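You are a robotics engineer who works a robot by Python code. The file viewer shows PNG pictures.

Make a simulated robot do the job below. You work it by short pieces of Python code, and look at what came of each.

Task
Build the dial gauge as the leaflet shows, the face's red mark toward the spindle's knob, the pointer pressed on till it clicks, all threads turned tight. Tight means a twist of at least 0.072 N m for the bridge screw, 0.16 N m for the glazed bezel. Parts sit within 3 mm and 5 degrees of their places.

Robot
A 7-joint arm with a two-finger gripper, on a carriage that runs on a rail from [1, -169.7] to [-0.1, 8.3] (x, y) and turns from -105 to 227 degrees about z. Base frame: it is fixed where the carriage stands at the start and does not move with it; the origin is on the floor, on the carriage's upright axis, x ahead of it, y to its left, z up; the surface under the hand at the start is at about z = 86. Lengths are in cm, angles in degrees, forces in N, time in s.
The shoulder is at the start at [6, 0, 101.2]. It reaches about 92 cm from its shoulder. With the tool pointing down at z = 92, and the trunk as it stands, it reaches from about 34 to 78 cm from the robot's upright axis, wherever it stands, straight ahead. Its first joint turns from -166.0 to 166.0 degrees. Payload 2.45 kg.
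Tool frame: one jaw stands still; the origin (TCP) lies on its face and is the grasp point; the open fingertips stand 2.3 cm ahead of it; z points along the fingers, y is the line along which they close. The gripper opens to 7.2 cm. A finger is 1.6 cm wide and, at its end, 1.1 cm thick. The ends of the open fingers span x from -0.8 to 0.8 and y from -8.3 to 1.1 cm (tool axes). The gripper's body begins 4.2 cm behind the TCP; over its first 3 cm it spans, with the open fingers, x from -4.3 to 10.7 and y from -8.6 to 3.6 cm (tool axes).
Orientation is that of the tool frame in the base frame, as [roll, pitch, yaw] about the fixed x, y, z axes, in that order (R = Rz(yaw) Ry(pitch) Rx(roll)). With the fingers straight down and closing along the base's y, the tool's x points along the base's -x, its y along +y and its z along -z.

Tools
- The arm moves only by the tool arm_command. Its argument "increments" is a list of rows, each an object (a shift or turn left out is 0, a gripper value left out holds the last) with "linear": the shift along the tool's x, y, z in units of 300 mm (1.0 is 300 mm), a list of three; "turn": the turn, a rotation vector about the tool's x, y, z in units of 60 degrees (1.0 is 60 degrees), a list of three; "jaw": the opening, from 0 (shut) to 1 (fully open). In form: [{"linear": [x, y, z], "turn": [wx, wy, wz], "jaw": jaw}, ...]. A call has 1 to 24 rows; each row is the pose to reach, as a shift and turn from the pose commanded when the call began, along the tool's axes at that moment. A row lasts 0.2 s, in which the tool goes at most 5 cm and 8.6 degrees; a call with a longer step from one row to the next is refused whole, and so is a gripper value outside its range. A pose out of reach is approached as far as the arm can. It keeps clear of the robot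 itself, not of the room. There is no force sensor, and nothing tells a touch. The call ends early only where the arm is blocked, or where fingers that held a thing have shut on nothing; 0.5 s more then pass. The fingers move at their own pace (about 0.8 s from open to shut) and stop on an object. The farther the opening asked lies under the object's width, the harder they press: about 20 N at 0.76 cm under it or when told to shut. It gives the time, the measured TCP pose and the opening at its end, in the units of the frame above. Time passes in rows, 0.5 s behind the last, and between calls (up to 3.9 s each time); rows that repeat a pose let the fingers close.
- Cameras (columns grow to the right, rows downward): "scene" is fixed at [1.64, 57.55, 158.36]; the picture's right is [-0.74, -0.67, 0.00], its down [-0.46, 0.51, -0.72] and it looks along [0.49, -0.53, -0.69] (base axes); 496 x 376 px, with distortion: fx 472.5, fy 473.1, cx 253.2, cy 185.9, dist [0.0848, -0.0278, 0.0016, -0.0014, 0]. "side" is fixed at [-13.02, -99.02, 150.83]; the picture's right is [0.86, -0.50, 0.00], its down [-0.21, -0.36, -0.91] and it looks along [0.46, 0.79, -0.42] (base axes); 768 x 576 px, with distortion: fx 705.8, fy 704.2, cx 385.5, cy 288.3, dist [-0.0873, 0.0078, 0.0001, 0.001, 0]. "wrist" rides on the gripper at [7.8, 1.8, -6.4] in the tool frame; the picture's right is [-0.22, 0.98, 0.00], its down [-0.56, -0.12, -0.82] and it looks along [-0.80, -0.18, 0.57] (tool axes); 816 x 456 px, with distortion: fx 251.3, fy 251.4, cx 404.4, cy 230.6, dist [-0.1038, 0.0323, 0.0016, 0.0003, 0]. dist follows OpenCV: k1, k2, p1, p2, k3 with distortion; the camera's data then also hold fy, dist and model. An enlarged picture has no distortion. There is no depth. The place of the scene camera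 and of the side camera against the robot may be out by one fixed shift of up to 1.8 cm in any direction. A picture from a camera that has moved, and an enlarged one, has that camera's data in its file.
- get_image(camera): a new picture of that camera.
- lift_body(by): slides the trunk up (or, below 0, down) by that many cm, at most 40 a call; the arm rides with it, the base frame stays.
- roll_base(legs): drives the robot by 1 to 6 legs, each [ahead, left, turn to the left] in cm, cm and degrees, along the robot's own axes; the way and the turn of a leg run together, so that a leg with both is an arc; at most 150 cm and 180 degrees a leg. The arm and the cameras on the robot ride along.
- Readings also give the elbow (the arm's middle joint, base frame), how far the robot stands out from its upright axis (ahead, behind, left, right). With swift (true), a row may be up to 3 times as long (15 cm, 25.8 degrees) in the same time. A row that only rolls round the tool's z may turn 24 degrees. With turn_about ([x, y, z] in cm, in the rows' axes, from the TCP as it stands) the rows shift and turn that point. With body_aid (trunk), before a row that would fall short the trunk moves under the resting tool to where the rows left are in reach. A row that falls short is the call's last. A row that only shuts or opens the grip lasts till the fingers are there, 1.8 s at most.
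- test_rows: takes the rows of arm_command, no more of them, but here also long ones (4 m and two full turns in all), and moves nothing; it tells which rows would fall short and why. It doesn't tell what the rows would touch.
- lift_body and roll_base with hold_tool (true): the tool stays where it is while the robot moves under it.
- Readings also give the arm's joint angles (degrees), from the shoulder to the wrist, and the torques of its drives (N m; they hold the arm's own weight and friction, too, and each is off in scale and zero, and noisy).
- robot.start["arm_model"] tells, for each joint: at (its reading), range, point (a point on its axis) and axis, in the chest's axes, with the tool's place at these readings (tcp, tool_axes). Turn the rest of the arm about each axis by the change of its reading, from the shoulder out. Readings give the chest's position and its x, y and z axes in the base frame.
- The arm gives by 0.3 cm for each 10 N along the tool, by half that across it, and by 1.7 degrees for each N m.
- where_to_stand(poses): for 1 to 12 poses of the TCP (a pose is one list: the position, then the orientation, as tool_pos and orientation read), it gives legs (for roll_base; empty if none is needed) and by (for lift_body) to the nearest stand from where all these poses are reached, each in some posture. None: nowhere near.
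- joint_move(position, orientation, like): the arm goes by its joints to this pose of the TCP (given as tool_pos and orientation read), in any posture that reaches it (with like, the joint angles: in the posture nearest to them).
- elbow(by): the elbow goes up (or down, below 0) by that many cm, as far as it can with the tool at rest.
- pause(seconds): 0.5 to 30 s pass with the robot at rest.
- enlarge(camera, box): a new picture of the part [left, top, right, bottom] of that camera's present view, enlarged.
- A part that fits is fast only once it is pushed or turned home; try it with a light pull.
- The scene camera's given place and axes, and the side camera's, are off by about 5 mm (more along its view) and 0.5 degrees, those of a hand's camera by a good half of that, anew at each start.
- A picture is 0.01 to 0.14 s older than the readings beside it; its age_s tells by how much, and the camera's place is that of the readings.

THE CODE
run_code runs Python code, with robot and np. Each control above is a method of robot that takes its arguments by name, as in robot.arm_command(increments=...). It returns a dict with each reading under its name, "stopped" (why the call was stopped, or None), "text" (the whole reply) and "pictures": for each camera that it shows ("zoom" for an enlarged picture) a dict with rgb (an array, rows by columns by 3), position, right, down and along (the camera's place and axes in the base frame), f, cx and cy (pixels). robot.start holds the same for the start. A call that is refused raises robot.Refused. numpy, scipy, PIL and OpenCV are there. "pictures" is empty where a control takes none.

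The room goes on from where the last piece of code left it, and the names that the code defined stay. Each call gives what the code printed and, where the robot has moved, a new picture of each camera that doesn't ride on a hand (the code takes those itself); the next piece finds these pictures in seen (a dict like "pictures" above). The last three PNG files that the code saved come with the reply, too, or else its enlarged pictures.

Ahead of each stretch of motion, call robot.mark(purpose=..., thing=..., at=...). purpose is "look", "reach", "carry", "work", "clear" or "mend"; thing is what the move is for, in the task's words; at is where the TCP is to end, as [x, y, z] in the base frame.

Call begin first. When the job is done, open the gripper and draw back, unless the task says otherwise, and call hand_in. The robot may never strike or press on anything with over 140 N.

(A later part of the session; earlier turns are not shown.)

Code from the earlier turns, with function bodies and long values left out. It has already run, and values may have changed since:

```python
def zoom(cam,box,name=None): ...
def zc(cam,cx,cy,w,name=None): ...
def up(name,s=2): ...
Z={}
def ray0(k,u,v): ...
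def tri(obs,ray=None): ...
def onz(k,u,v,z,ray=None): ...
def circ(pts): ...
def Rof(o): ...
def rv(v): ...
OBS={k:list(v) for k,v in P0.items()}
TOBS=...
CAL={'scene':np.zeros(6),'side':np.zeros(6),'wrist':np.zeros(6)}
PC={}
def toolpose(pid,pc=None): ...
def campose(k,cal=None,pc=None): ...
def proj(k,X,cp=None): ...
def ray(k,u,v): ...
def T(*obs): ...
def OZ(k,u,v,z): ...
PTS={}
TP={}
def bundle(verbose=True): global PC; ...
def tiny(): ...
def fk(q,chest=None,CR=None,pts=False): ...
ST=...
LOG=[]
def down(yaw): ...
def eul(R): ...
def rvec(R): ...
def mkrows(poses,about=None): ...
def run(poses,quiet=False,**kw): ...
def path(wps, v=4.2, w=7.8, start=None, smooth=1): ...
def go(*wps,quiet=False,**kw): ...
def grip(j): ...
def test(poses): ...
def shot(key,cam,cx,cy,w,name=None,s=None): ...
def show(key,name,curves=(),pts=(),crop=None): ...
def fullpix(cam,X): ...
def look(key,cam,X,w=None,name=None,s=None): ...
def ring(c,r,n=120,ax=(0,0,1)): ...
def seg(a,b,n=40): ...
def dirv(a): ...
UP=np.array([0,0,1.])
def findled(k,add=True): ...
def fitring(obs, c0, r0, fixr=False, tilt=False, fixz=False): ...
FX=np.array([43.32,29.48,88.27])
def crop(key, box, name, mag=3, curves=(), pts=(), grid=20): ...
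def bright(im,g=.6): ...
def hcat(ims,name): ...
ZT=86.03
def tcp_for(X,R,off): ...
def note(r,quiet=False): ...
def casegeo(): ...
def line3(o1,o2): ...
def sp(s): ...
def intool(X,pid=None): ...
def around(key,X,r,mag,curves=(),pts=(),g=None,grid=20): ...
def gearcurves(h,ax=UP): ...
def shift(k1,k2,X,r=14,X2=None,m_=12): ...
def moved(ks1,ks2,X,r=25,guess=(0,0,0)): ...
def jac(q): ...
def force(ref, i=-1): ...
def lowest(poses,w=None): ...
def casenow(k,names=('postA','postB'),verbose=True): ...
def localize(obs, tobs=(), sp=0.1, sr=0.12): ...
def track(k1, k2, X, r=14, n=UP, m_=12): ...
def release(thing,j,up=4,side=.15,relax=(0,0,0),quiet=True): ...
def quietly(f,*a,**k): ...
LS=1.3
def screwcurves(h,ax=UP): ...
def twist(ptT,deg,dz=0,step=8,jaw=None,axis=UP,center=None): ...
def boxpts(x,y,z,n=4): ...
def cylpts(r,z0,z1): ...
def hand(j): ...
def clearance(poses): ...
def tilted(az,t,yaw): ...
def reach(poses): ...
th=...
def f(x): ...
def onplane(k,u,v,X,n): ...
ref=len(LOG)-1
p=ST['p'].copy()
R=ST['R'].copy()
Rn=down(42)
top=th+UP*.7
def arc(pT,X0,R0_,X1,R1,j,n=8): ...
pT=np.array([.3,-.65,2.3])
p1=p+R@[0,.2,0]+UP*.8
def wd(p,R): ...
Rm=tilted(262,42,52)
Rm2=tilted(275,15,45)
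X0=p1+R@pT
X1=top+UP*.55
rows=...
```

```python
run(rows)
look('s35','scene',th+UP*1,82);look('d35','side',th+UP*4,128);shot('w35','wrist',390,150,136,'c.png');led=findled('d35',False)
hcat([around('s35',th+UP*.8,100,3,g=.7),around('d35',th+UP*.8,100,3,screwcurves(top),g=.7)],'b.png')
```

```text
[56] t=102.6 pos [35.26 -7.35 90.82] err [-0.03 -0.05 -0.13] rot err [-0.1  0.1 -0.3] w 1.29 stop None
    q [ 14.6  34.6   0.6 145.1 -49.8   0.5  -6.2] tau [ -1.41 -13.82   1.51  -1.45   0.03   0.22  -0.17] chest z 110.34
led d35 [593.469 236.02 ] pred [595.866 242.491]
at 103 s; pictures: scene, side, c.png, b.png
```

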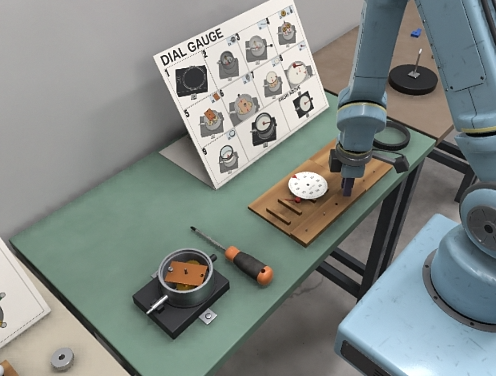

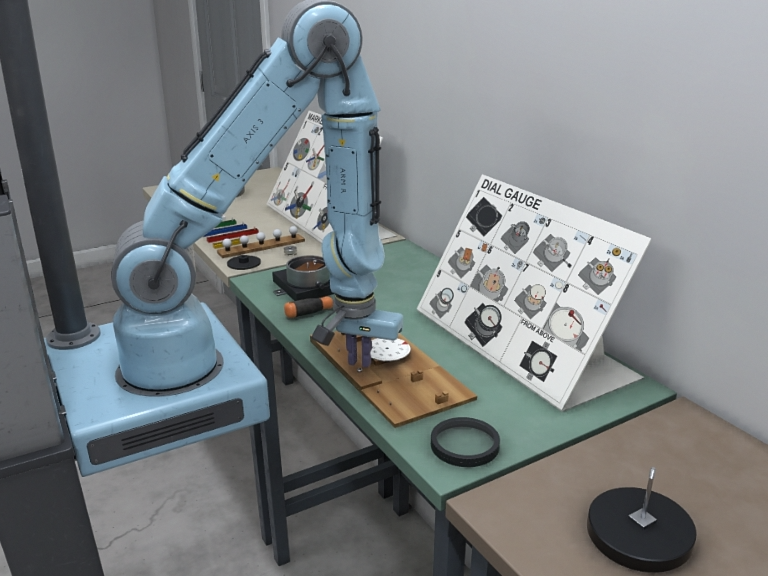

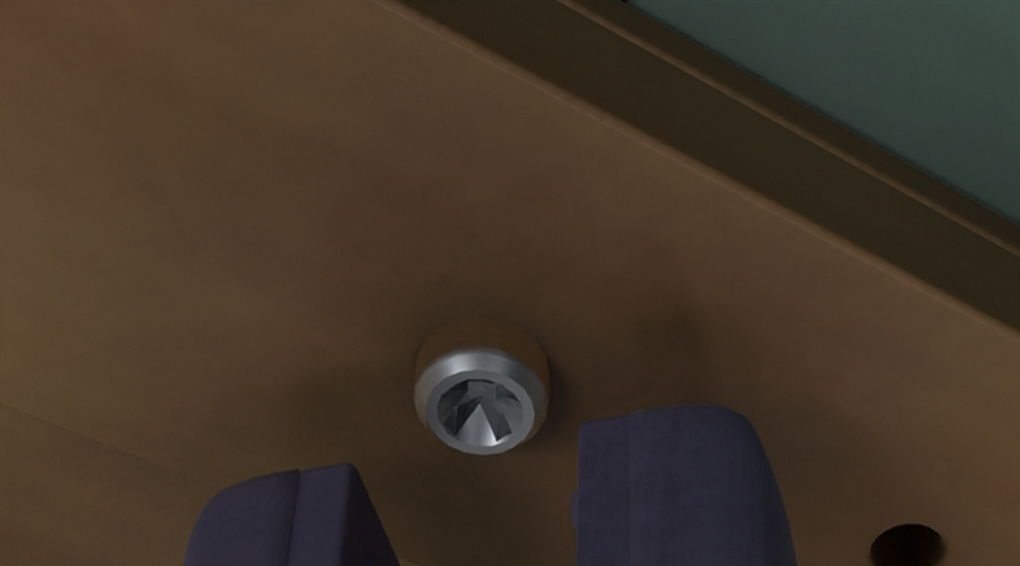

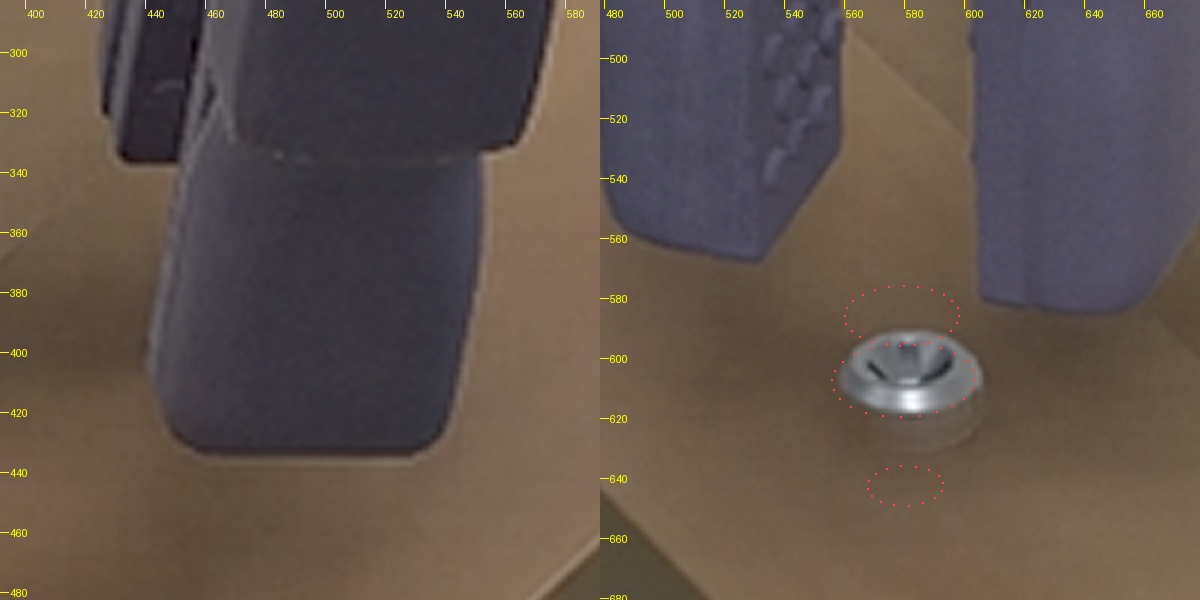

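```python
localize([('w35',PTS['hole1'],907,546)],[('d35',TP['led'],*led),('d35',TP['f+'],532,567),('d35',TP['f-'],559,530)])
top,e=T(('w35',481,413),('d35',582,601));print(top,e,intool(top))
# the case as it lies now
ptop=T(('s31c',487.5,314),('d31c',576.5,392.5))[0];scB=T(('s31c',307.5,307),('d31c',638,373.5))[0];hA=OZ('s31c',684,392,91.07);pA=2*ptop-scB;print(ptop,scB,hA,pA)
R=ST['R'];ref=len(LOG)-1;pg=ST['p']+R@(intool(top)-[.3,-.47,1.96])
go((pg+R@[0,.13,-.4],None,1.3,.5),(pg,None,None,.25));print(force(ref))
grip(0)
Rq=down(38);scT=np.array([.3,-.41,1.95]);hA=np.r_[(hA[:2]+pA[:2])/2,91.06]
pt=tcp_for(hA+UP*(LS+.35),Rq,scT)
robot.mark(purpose='carry',thing='second bridge screw',at=(pt-UP*.9).tolist())
if ST['r']['gripper_width']>.6:
    pp=path([(pg+UP*1.3,None,None,.8),(pg+UP*5+[2.5,3,0],None,None,3.5),(pt+UP*2.5+[0,-4,0],Rq,None),(pt+UP*1.3,Rq,None,2.5),(pt,None,None,1.)]);print(min(wd(a,b) for a,b,c in pp));run(pp)
    look('s36','scene',hA+UP*1,82);look('d36','side',hA+UP*4,128);shot('w36','wrist',400,185,200,'b.png');led=findled('d36',False)
    pc,Rc=toolpose(ST['pid']);h=pc+Rc@scT;print(h,hA)
    cs=screwcurves(h)
    hcat([around('s36',h-UP*1,125,2.4,cs),around('d36',h-UP*1,75,4,cs,g=.6)],'c.png')
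```

```text
loc [ 0.001  0.055  0.125  0.048 -0.066 -0.082] res [-1.1  1.9  0.4 -0.4  0.8  0.2  1.  -1.4] vs cmd [-0.031  0.001 -0.003]
[35.546 -8.018 87.79 ] [0.006, 0.006] [ 0.266 -0.729  3.155]
[43.328 29.467 92.27 ] [45.587 30.881 91.791] [41.023 28.008 91.07 ] [41.069 28.054 92.749]
[57] t=104.1 pos [35.6  -7.43 89.68] err [ 0.11  0.04 -0.07] rot err [-0.1  0.1 -0.2] w 1.29 stop None
    q [ 11.9  37.   -2.8 144.5 -48.9  -2.5  -5.8] tau [ -1.15 -13.59   1.1   -1.51   0.03   0.17  -0.07] chest z 110.34
[-0.2  0.7  1. ]
[58] t=104.6 pos [35.61 -7.44 89.7 ] err [ 0.12  0.03 -0.05] rot err [-0.1  0.1 -0.2] w 0.8 stop None
    q [ 11.9  37.   -2.8 144.5 -48.9  -2.5  -5.8] tau [ -1.4  -14.24   1.16  -0.91  -0.01   0.15  -0.15] chest z 110.34
30.54226686699575
[59] t=108.1 pos [41.02 28.53 94.65] err [-0.01 -0.01 -0.01] rot err [-0.2 -0.   0.1] w 0.8 stop None
    q [-22.2  39.3  22.6 116.8 -38.3  34.4  19.3] tau [ -1.34 -17.87   4.17  -4.62  -0.04   0.37  -0.12] chest z 110.12
led d36 [582.125 247.325] pred [581.43  245.233]
[41.038 28.015 92.702] [41.046 28.031 91.06 ]
at 108 s; pictures: scene, side, b.png, c.png
```

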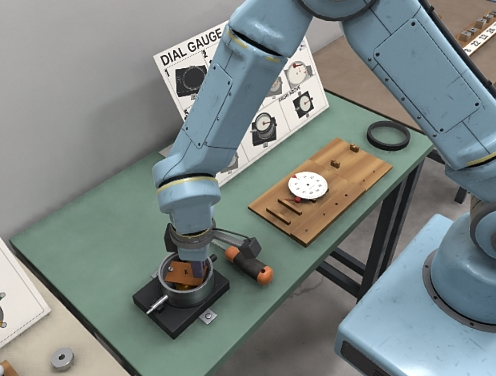

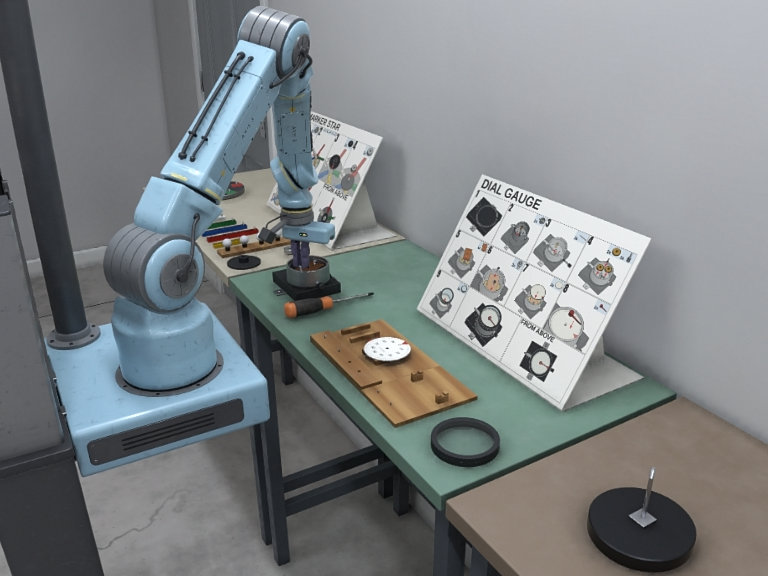

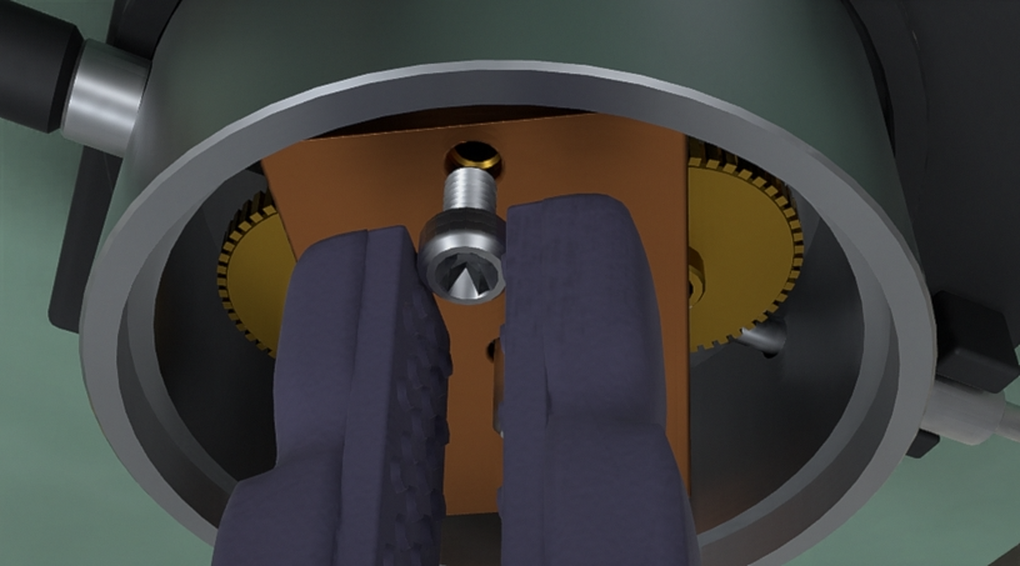

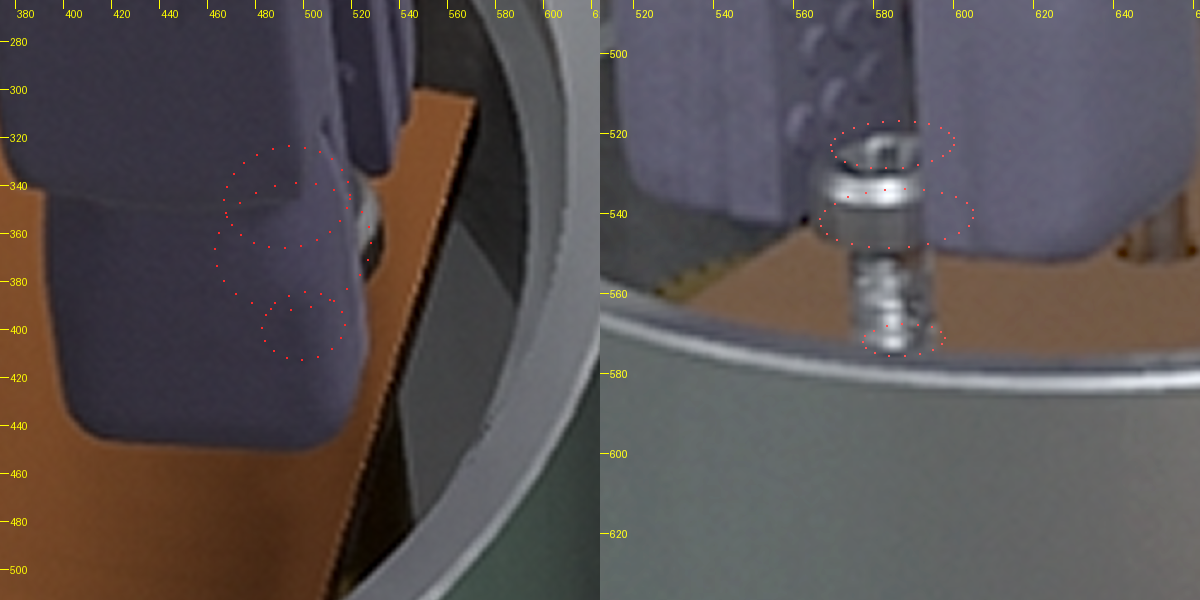

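```python
holeA=OZ('s31c',684,392,91.07)
localize([('w36',holeA,474,163)],[('d36',TP['led'],*led),('d36',TP['f+'],557,543)])
h,e=T(('w36',467,275),('d36',583,525));print(h,e,intool(h),h-hA)
cs=screwcurves(h)+[ring(np.r_[pA[:2],90.76],.26,16),ring(holeA,.32,16)]
hcat([around('w36',h-UP*1,100,3,cs),around('s36',h-UP*1,75,4,cs,g=.6)],'c.png')
```

```text
loc [-0.008 -0.022 -0.031  0.02   0.008  0.006] res [-0.3  0.6 -0.4 -0.3  1.2 -0.5] vs cmd [-0.018 -0.031 -0.041]
[40.975 27.971 92.681] [0.007, 0.007] [ 0.357 -0.393  1.94 ] [-0.072 -0.06   1.621]
at 108 s; pictures: c.png
```

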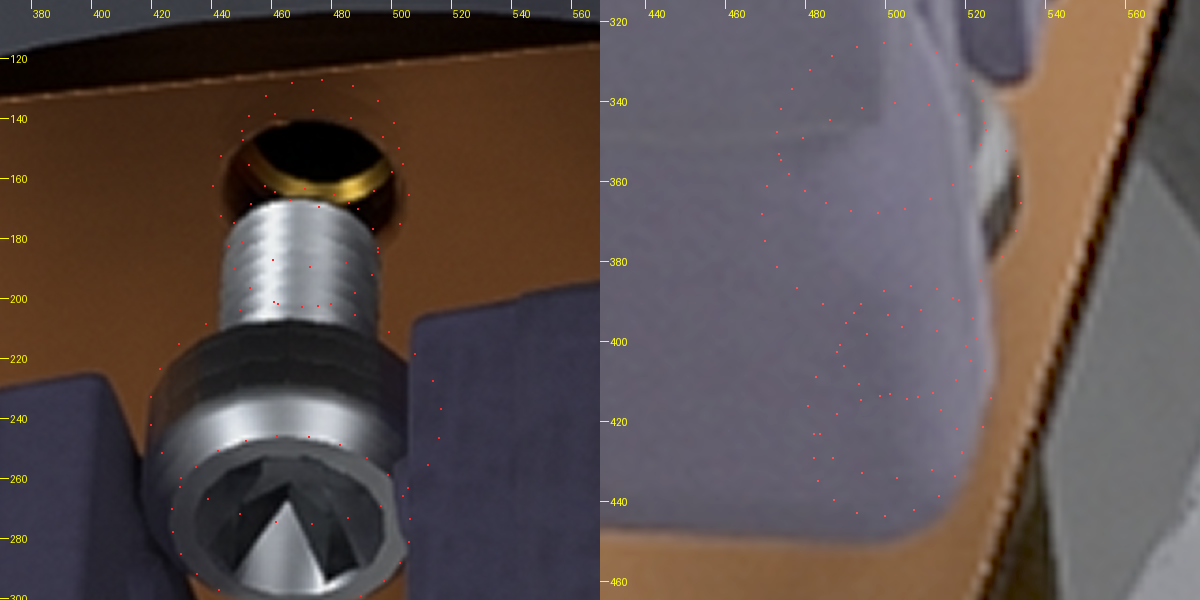

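```python
ref=len(LOG)-1;p=ST['p'].copy();scT=intool(h)
go((p+[.07,.06,-.2],None,None,.18),(p+[.085,.075,-.55],None,None,.18),(p+[.085,.075,-.95],None,None,.2));print(force(ref))
look('d37','side',hA+UP*4,128);shot('w37','wrist',400,165,200,'b.png');led=findled('d37',False)
print((led-proj('d36',toolpose(Z['d36']['pid'])[0]+toolpose(Z['d36']['pid'])[1]@TP['led']))*.025)
```

```text
[60] t=109.6 pos [41.15 28.67 93.71] err [ 0.03  0.06 -0.  ] rot err [-0.2 -0.   0.1] w 0.8 stop None
    q [-22.8  40.3  21.7 116.6 -38.6  33.2  20.2] tau [ -1.35 -16.28   3.51  -4.35  -0.2    0.13  -0.11] chest z 110.12
[-1.4 -0.5  4.8]
led d37 [585.363 282.783] pred [586.277 281.27 ]
[0.093 0.896]
at 110 s; pictures: scene, side, b.png
```

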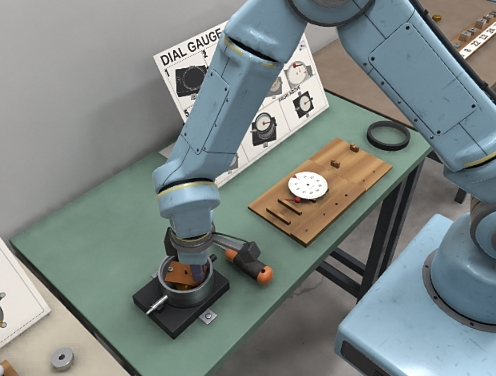

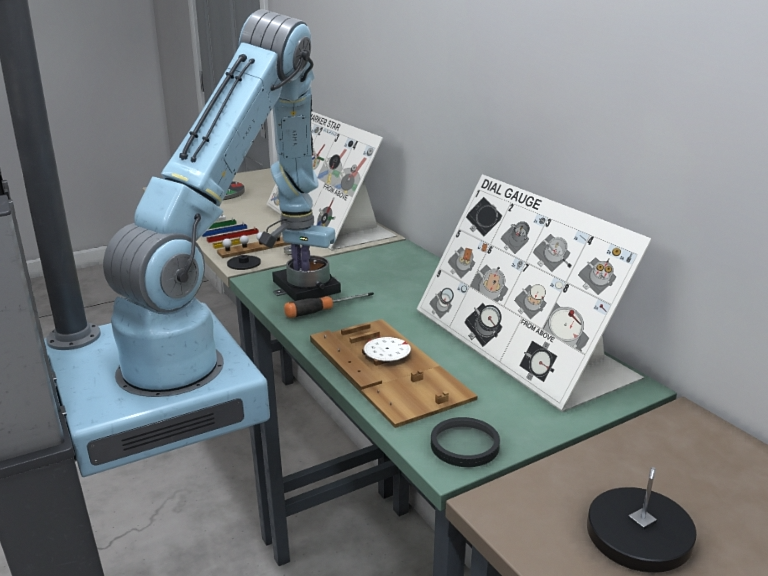

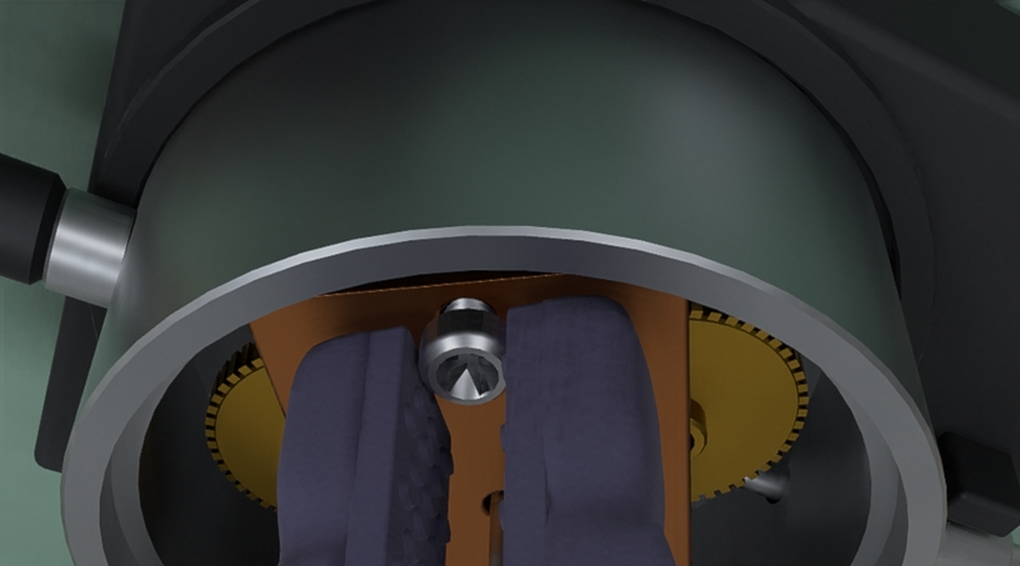

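```python
look('s_edge','scene',[30.4,-38.4,85],82);look('d_edge','side',[30.4,-38.4,85],128);look('d_edge2','side',[30.2,42,85],128);look('s_edge2','scene',[30.2,22,85],82)
hcat([around('s_edge',[30.4,-38.4,85],100,2.2),around('d_edge',[30.4,-38.4,85],110,2),around('d_edge2',[30.2,42,85],110,2),around('s_edge2',[30.2,22,85],110,2)],'a.png')
f2,d2=line3(('s_sd',(97,109),(372,286)),('d_fix',(828,607),(512,670)));usd=d2*np.sign(d2[0]);sdt=T(('s_sd',50,80),('d_fix',881,597),('w6',150,473))[0];print(usd,sdt,f2(0,53.9),f2(0,35))
hh=hand(1.88);pc,Rc=toolpose(Z['d9']['pid'])
def edges(x,y,z): return np.concatenate([seg([x[0],b,c],[x[1],b,c],14) for b in y for c in z]+[seg([a,y[0],c],[a,y[1],c],14) for a in x for c in z]+[seg([a,b,z[0]],[a,b,z[1]],14) for a in x for b in y])
E=np.r_[edges((-2.3,2.3),(-8.6,2.8),(-7.3,-4.2)),edges((-4.3,-2),(-1.6,1.6),(-9,-5.5))]
ims=[]
for k in ('d9','d1'):
    pc,Rc=toolpose(Z[k]['pid']);ims.append(around(k,pc+Rc@[1,0,-5],330,1.1,[pc+E@Rc.T],grid=0).crop((0,60,726,520)))
hcat(ims,'b.png')
```

```text
[ 0.998  0.032 -0.061] [53.864 19.513 86.5  ] [53.9   19.52  86.524] [35.    18.921 87.683]
at 110 s; pictures: a.png, b.png
```

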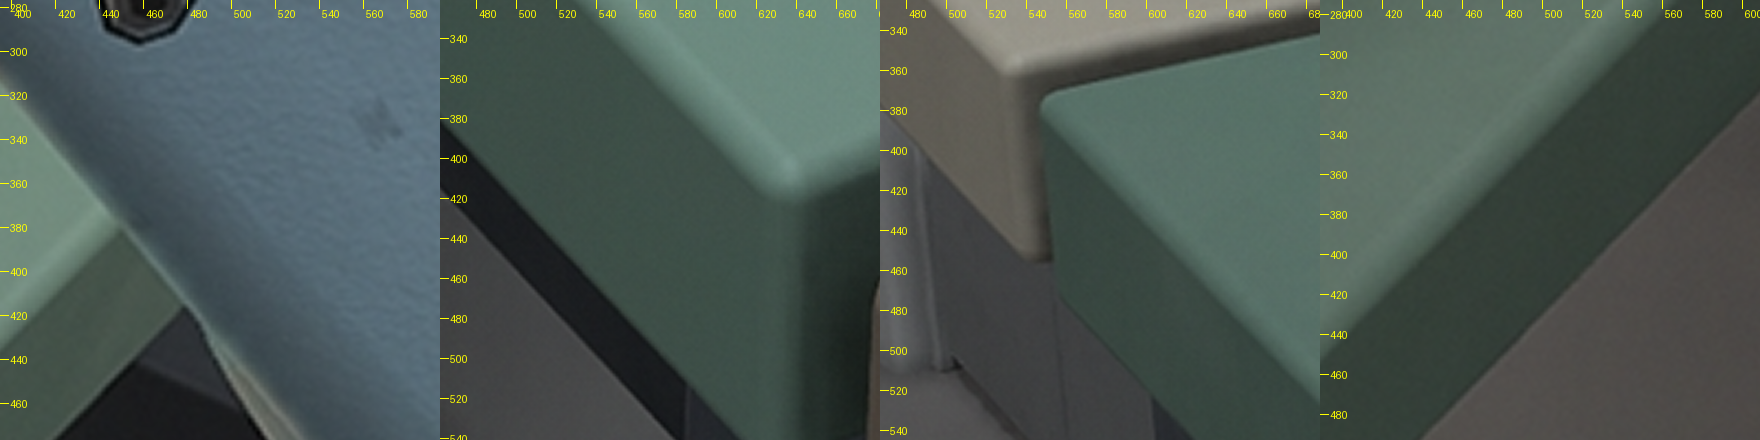

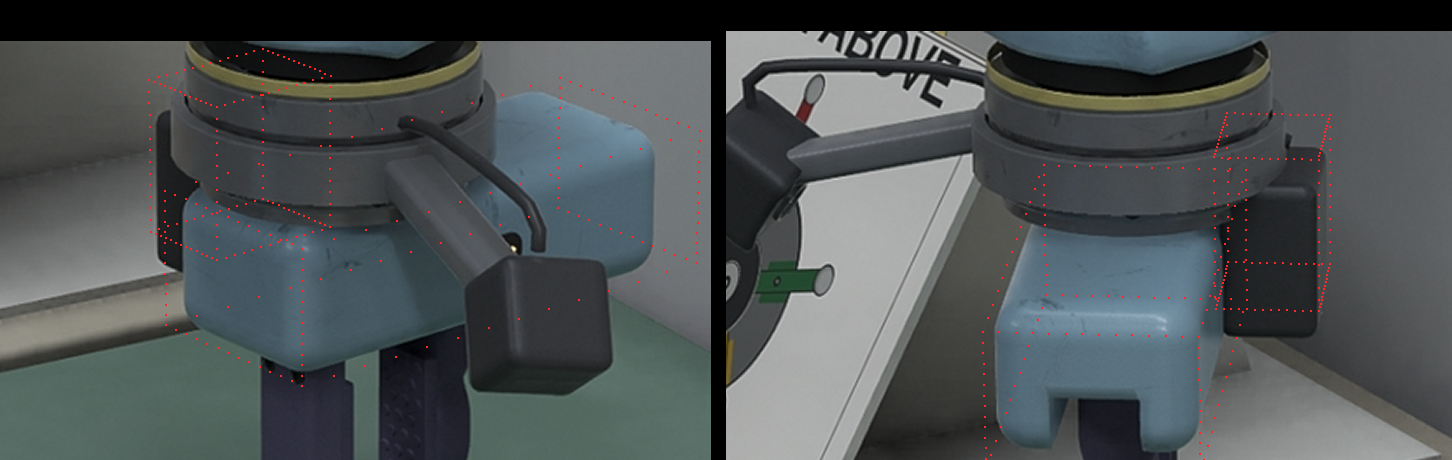

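```python
print(OZ('d_edge2',620,462,ZT-.25),OZ('s_edge2',500,338,ZT-.25),OZ('d_edge',580,369,ZT-.25),OZ('s_edge',420,412,ZT-.25))
ex=UP-usd*usd[2];ex/=np.linalg.norm(ex);Rsd=np.c_[ex,np.cross(usd,ex),usd]
gp=f2(0,36.8);print(gp)
sdT=np.array([-.15,-1.58,2.3]);pgS=tcp_for(gp,Rsd,sdT);print(pgS,eul(Rsd));clearance([(pgS,Rsd,4.2)])
for k,c in hand(4.2).items():
    X=pgS+c@Rsd.T;print(k,X.min(0),X.max(0))
use=[list(tcp_for([45.6,30.9,109],down(y),[0,-1.5,2.3]))+list(eul(down(y))) for y in (0,120,240)]
print(robot.where_to_stand(poses=[list(pgS)+list(eul(Rsd)),list(pgS+[-2,0,4])+list(eul(Rsd))]+use)['text']);tiny()
```

```text
[30.096 38.266 85.78 ] [30.358 21.814 85.78 ] [ 30.773 -38.031  85.78 ] [ 30.677 -35.375  85.78 ]
[36.8   18.978 87.573]
[34.565 17.326 87.863] [180.    -86.494   1.816]
clearance {('fing', 'table'): 0.89, ('fing', 'fixture'): 1.7, ('body', 'table'): 0.08, ('box', 'table'): 1.39}
fing [30.158 16.092 86.924] [36.943 22.698 88.918]
body [26.869 14.292 85.824] [30.604 25.793 90.605]
box [25.273 15.434 83.907] [29.006 18.748 86.417]
flange [23.543 13.386 84.716] [27.529 20.693 92.117]
cam [24.295 13.457 91.346] [30.145 16.883 99.093]
wrist [11.263 11.401 83.406] [22.95  22.144 94.46 ]
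legs: [[0.04, -6.91, 0.0], [0.0, 0.0, -15.0]]
by: 0.0
at 110 s; pictures: scene, side, t.png
```

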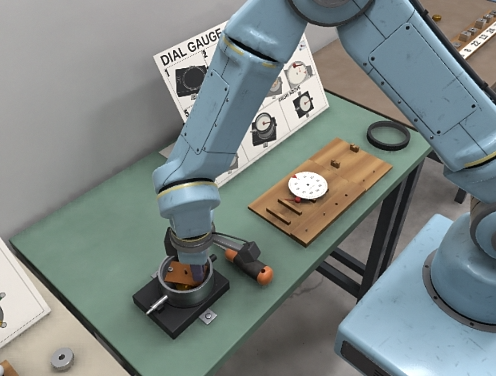

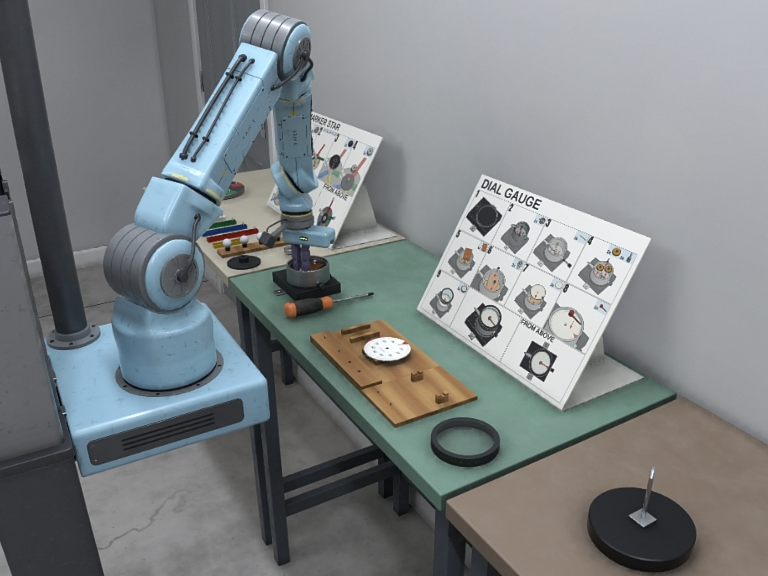

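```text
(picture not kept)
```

```python
release('second bridge screw',1.25,up=4.5,side=.15,relax=UP*.08)
sdT=np.array([-.25,-1.58,2.3]);gp=f2(0,36.7);pgS=tcp_for(gp,Rsd,sdT)
robot.mark(purpose='reach',thing='screwdriver',at=pgS.tolist())
before=LOG[-1]
r=robot.roll_base(legs=[[.06,-10,0]]);print(r['text'])
ST['p']=ST['p']+[.06,-10,0];note(r)
print('err before',before['pm']-before['cp'],rvec(before['Rm']@before['cR'].T))
```

```text
clock: 113.1
tool_pos: [41.08, 18.79, 98.2]
orientation: [-179.8, -0.1, -141.9]
gripper_width: 1.27
joint angles: [-20.3, 35.4, 25.3, 115.9, -36.4, 39.9, 15.0]
joint torques: [-1.07, -16.66, 3.93, -5.24, -0.13, 0.23, -0.15]
elbow: [30.21, 0.61, 141.28]
trunk travel left (down, up): [-58.5, 0.5]
robot x, y, heading: [0.21, -9.93, -0.1]
stands out: [47.6, 22.8, 39.3, 180.8]
chest position: [0.14, -10.06, 110.17]
chest axes: [[1.0, 0.0, -0.0001], [0.0, 1.0, -0.0001], [0.0001, 0.0001, 1.0]]
[62] t=113.1 pos [41.08 18.79 98.2 ] err [-0.    0.06 -0.09] rot err [-0.2 -0.   0.1] w 1.27 stop None
    q [-20.3  35.4  25.3 115.9 -36.4  39.9  15. ] tau [ -1.07 -16.66   3.93  -5.24  -0.13   0.23  -0.15] chest z 110.17
err before [ 0.067  0.058 -0.06 ] [-0.219 -0.045  0.1  ]
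at 113 s; pictures: scene, side
```

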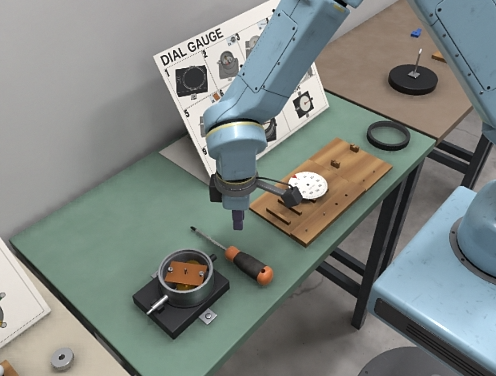

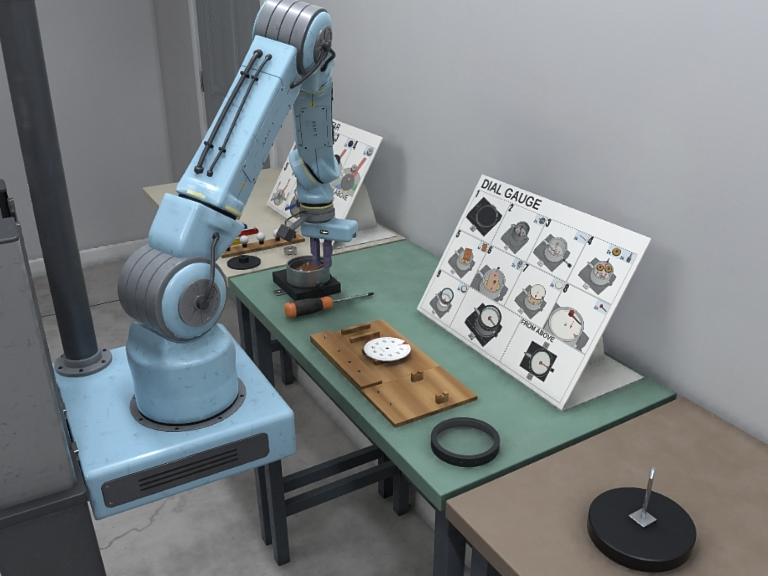

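```python
look('s38c','scene',FX+UP*2.5,82,'a.png');look('d38c','side',FX+UP*3,128)
pre=pgS+[-1.5,-.45,2.8]
pp=path([(pre+[0,0,1.5],Rsd,4.3),(pre,None,None,1.5)],w=8.2)
print([round(float(wd(a,b)),1) for a,b,c in pp]);clearance(pp);reach(pp+[(pgS,Rsd,4.3)])
```

```text
[45.8, 45.8, 45.8, 45.6, 45.3, 44.9, 44.4, 43.8, 43.1, 42.3, 41.5, 40.6, 39.6, 38.6, 37.5, 36.4, 35.3, 34.1, 33.0, 32.8, 33.2]
clearance {}
22 would fall short: row 20, 21, 22 (row 20: the arm would meet the robot's body; short by 0.6 cm and 3.0 degrees; the last pose is in reach with the trunk moved by -5.0 cm; with body_aid the robot looks for a place from which the rows are in reach)
at 113 s; pictures: scene, side, a.png
```

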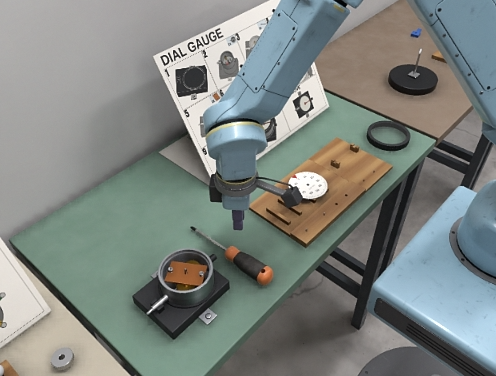

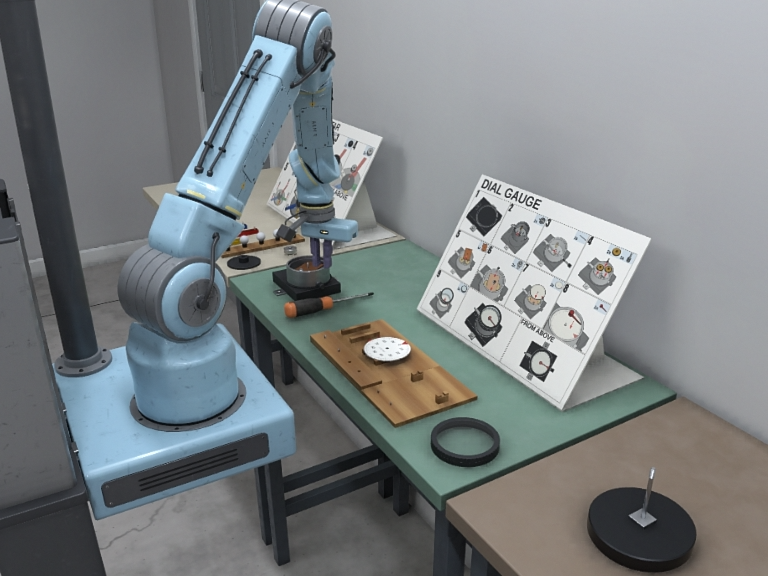

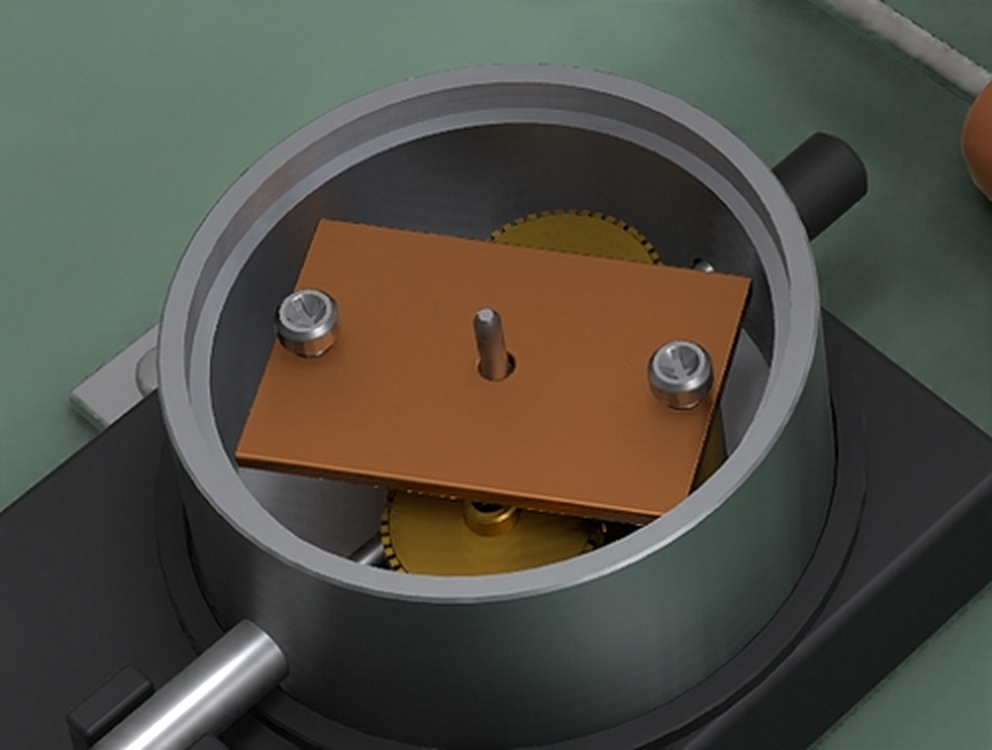

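```python
r=robot.lift_body(by=-6);ST['p']=ST['p']-UP*6;note(r)
def sdclear(poses):
    m=9
    for p,R,j in poses:
        X=p+np.concatenate(list(hand(j).values()))@R.T;s=np.clip((X-f2(0,35))@usd,0,7.5);m=min(m,(np.linalg.norm(X-f2(0,35)-s[:,None]*usd,axis=1)-1.6).min())
    return round(m,2)
pre=pgS+[-.7,-.45,2.2]
pp=path([(pre+[0,0,1.6],Rsd,4.3),(pre,None,None,1.5)],w=8.2)
print([round(float(wd(a,b)),1) for a,b,c in pp][-6:],sdclear(pp[:-2]),sdclear(pp));clearance(pp)
if reach(pp+[(pgS,Rsd,4.3)]) and sdclear(pp)>.4:
    run(pp)
    look('s39','scene',gp+[-2,0,1],110,'a.png');look('d39','side',gp+[0,0,2],140,'b.png');shot('w39','wrist',370,130,400,'c.png');l1=findled('s39',False);l2=findled('d39',False)
```

```text
[63] t=114.4 pos [41.15 18.74 92.28] err [ 0.07  0.01 -0.01] rot err [-0.1  0.   0. ] w 1.27 stop None
    q [-20.2  35.3  25.4 115.9 -36.4  40.   15. ] tau [ -1.56 -16.43   3.69  -4.78  -0.19   0.22  -0.08] chest z 104.16
[35.0, 33.6, 32.2, 30.7, 30.4, 30.7] 0.55 0.55
clearance {('box', 'table'): 2.1, ('fing', 'fixture'): 2.16, ('body', 'table'): 2.1}
22 every row is in reach
[64] t=119.0 pos [33.8  16.94 90.14] err [ 0.03  0.07 -0.03] rot err [ 0.   0.1 -0.1] w 4.28 stop None
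    q [ -86.8   59.6  -18.1  144.1 -139.1   93.9   -2. ] tau [ -0.79 -16.39  -1.51   1.31   0.57   1.32   0.08] chest z 104.16
led s39 [785.945 426.338] pred [781.379 427.145]
led d39 [237.677 400.115] pred [239.488 397.667]
at 119 s; pictures: scene, side, a.png, b.png, c.png
```

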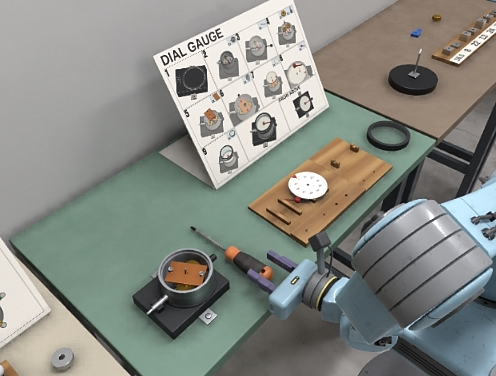

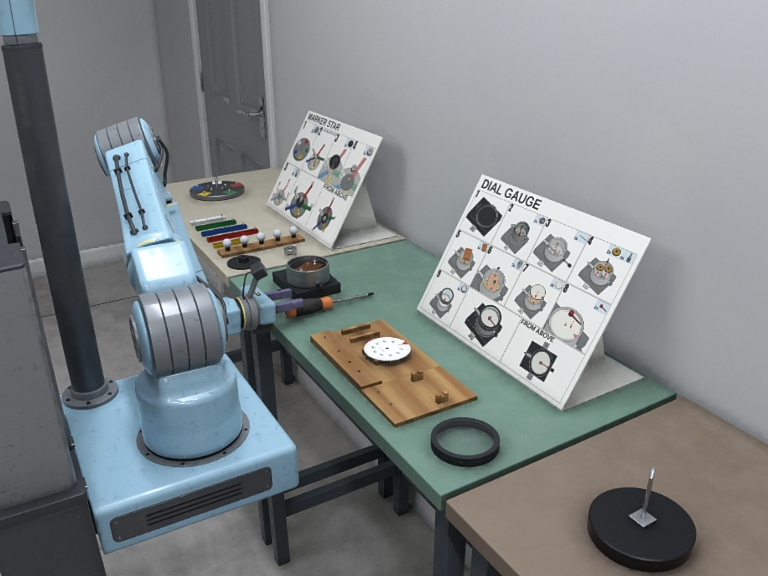

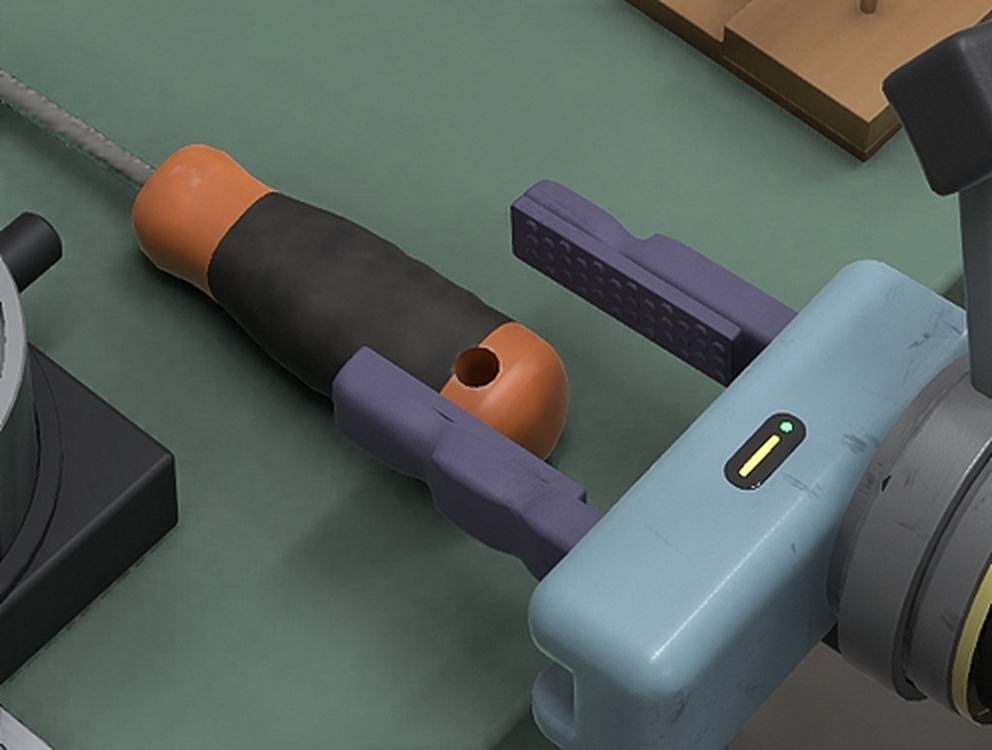

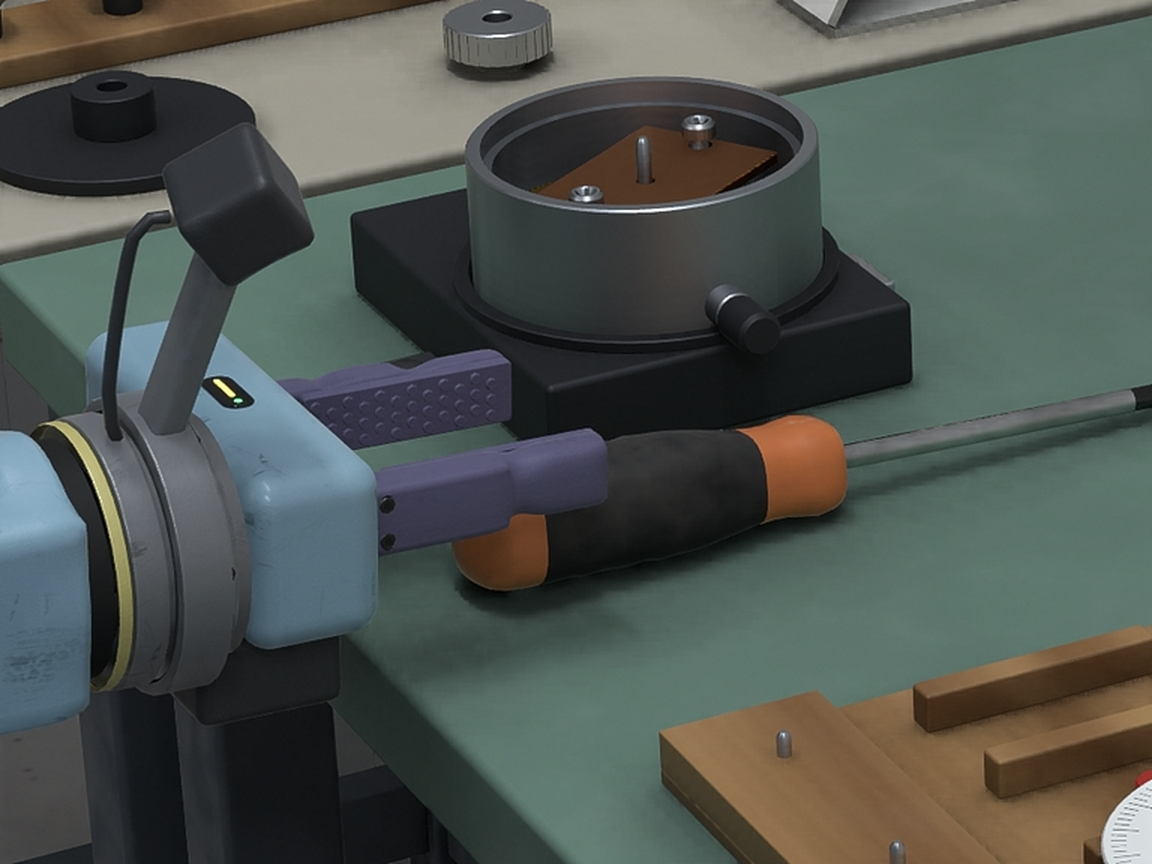

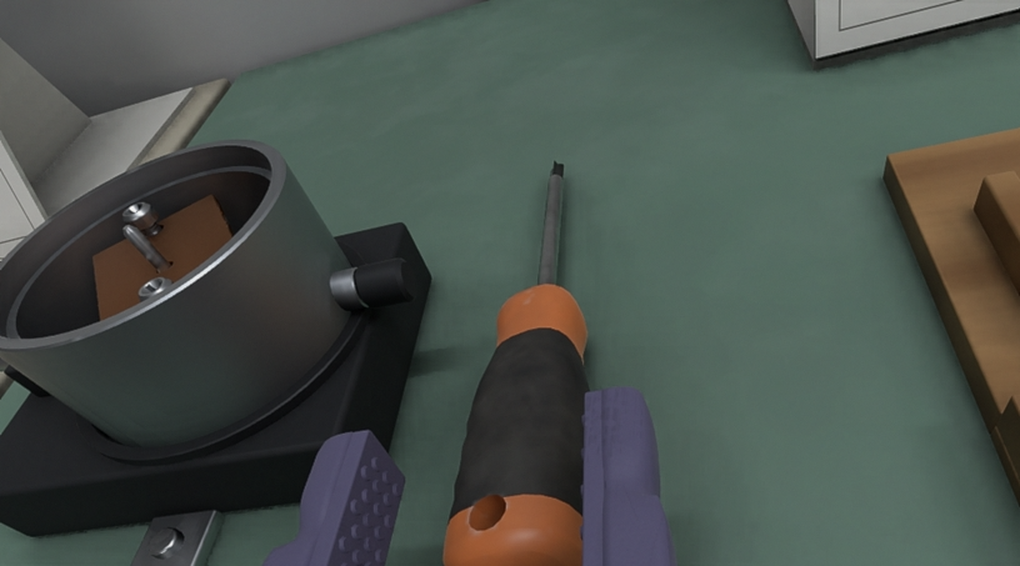

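```python
TOBS['led']+=[('s39',*l1),('d39',*l2)];TOBS['f+']+=[('s39',511.5,206)];TOBS['f-']+=[('s39',513,254)]
OBS['tray1']+=[('w39',888,156)];OBS['sdhole']=[('s39',477,367),('w39',488,512),('s_sd',701,473)]
bundle(False);print(PC[ST['pid']],{k:v for k,v in CAL.items()})
f2,d2=line3(('s_sd',(97,109),(372,286)),('d_fix',(828,607),(512,670)));usd=d2*np.sign(d2[0])
prof=[(43.3,.9),(42.6,1.27),(41.2,1.2),(39,1.55),(36.5,1.55),(35.1,1.55),(34.2,1.5)]
cs=[ring(f2(0,x),r,60,usd) for x,r in prof]+[seg(f2(0,53.9),f2(0,43.5))]
print(intool(f2(0,36.7)),intool(f2(0,53.9)))
hcat([crop('w39',(400,140,700,566),None,1.6,cs,grid=50),crop('s39',(100,120,620,520),None,1.6,cs,grid=50)],'a.png')
```

```text
[-0.037 -0.05   0.037 -0.012 -0.082  0.04 ] {'scene': array([ 0.784, -0.078, -0.61 ,  0.065, -0.058, -0.064]), 'side': array([ 0.524,  0.032, -0.716,  0.065,  0.073, -0.207]), 'wrist': array([ 0.114,  0.109,  0.223, -0.12 , -0.096, -0.229])}
[-2.403 -2.015  3.153] [-2.413 -2.029 20.394]
at 119 s; pictures: a.png
```

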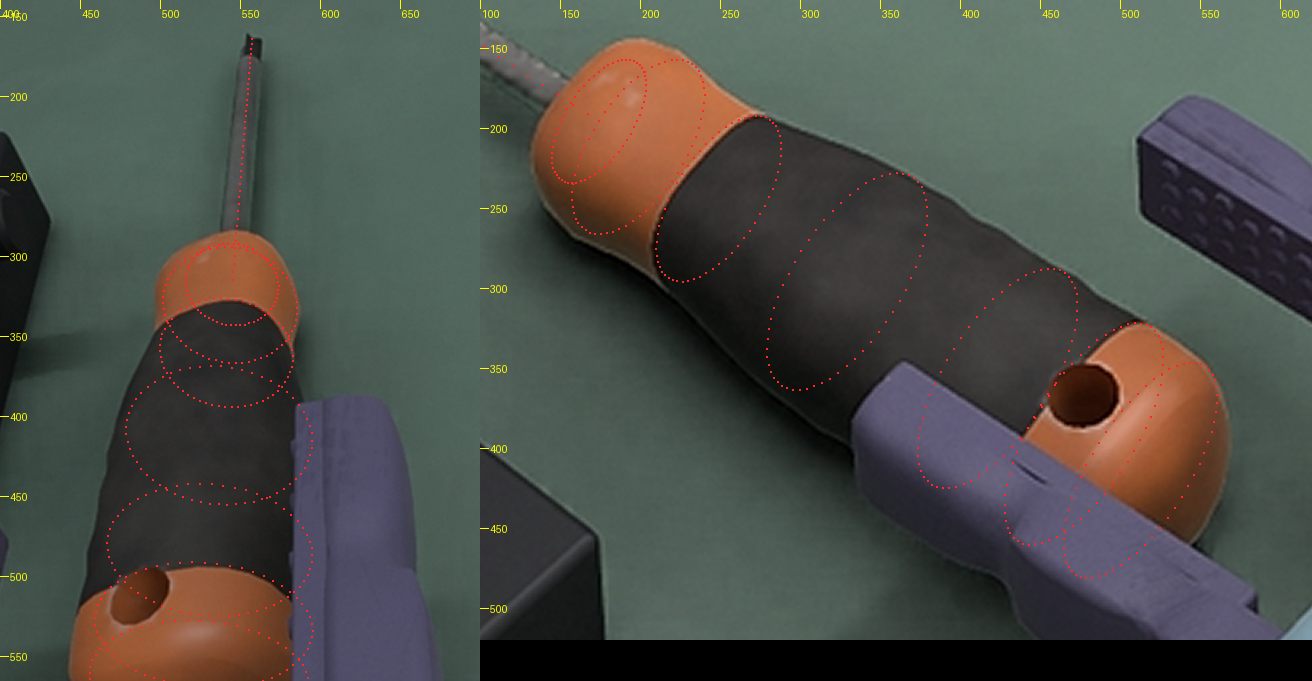

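```python
ref=len(LOG)-1;R=ST['R'];sdT=np.array([-.27,-1.68,2.3]);pgS=ST['p']+R@(intool(f2(0,37.0))-sdT)
go((pgS+R@[.5,.3,-.15],None,None,1),(pgS,None,None,.35));print(force(ref))
grip(0);print(force(ref))
look('s40','scene',gp+[4,0,1],130,'a.png');shot('w40','wrist',370,130,400,'c.png');SDPICK=(ST['p'].copy(),ST['R'].copy())
```

```text
[65] t=120.2 pos [34.8  17.13 88.03] err [ 0.02 -0.11  0.06] rot err [ 0.1  0.1 -0.1] w 4.28 stop None
    q [ -85.3   63.4  -18.   141.2 -139.9   93.9   -0.9] tau [ -0.6  -16.78  -1.57   1.6    0.44   1.24   0.06] chest z 104.16
[-0.2  0.   0.4]
[66] t=121.0 pos [34.79 17.15 88.04] err [ 0.01 -0.09  0.07] rot err [ 0.1 -0.  -0. ] w 3.24 stop None
    q [ -85.3   63.4  -18.1  141.2 -140.    94.    -0.8] tau [ -0.87 -16.34  -1.79   1.91   0.5    1.26   0.07] chest z 104.16
[0.3 0.5 0.3]
at 121 s; pictures: scene, side, a.png, c.png
```

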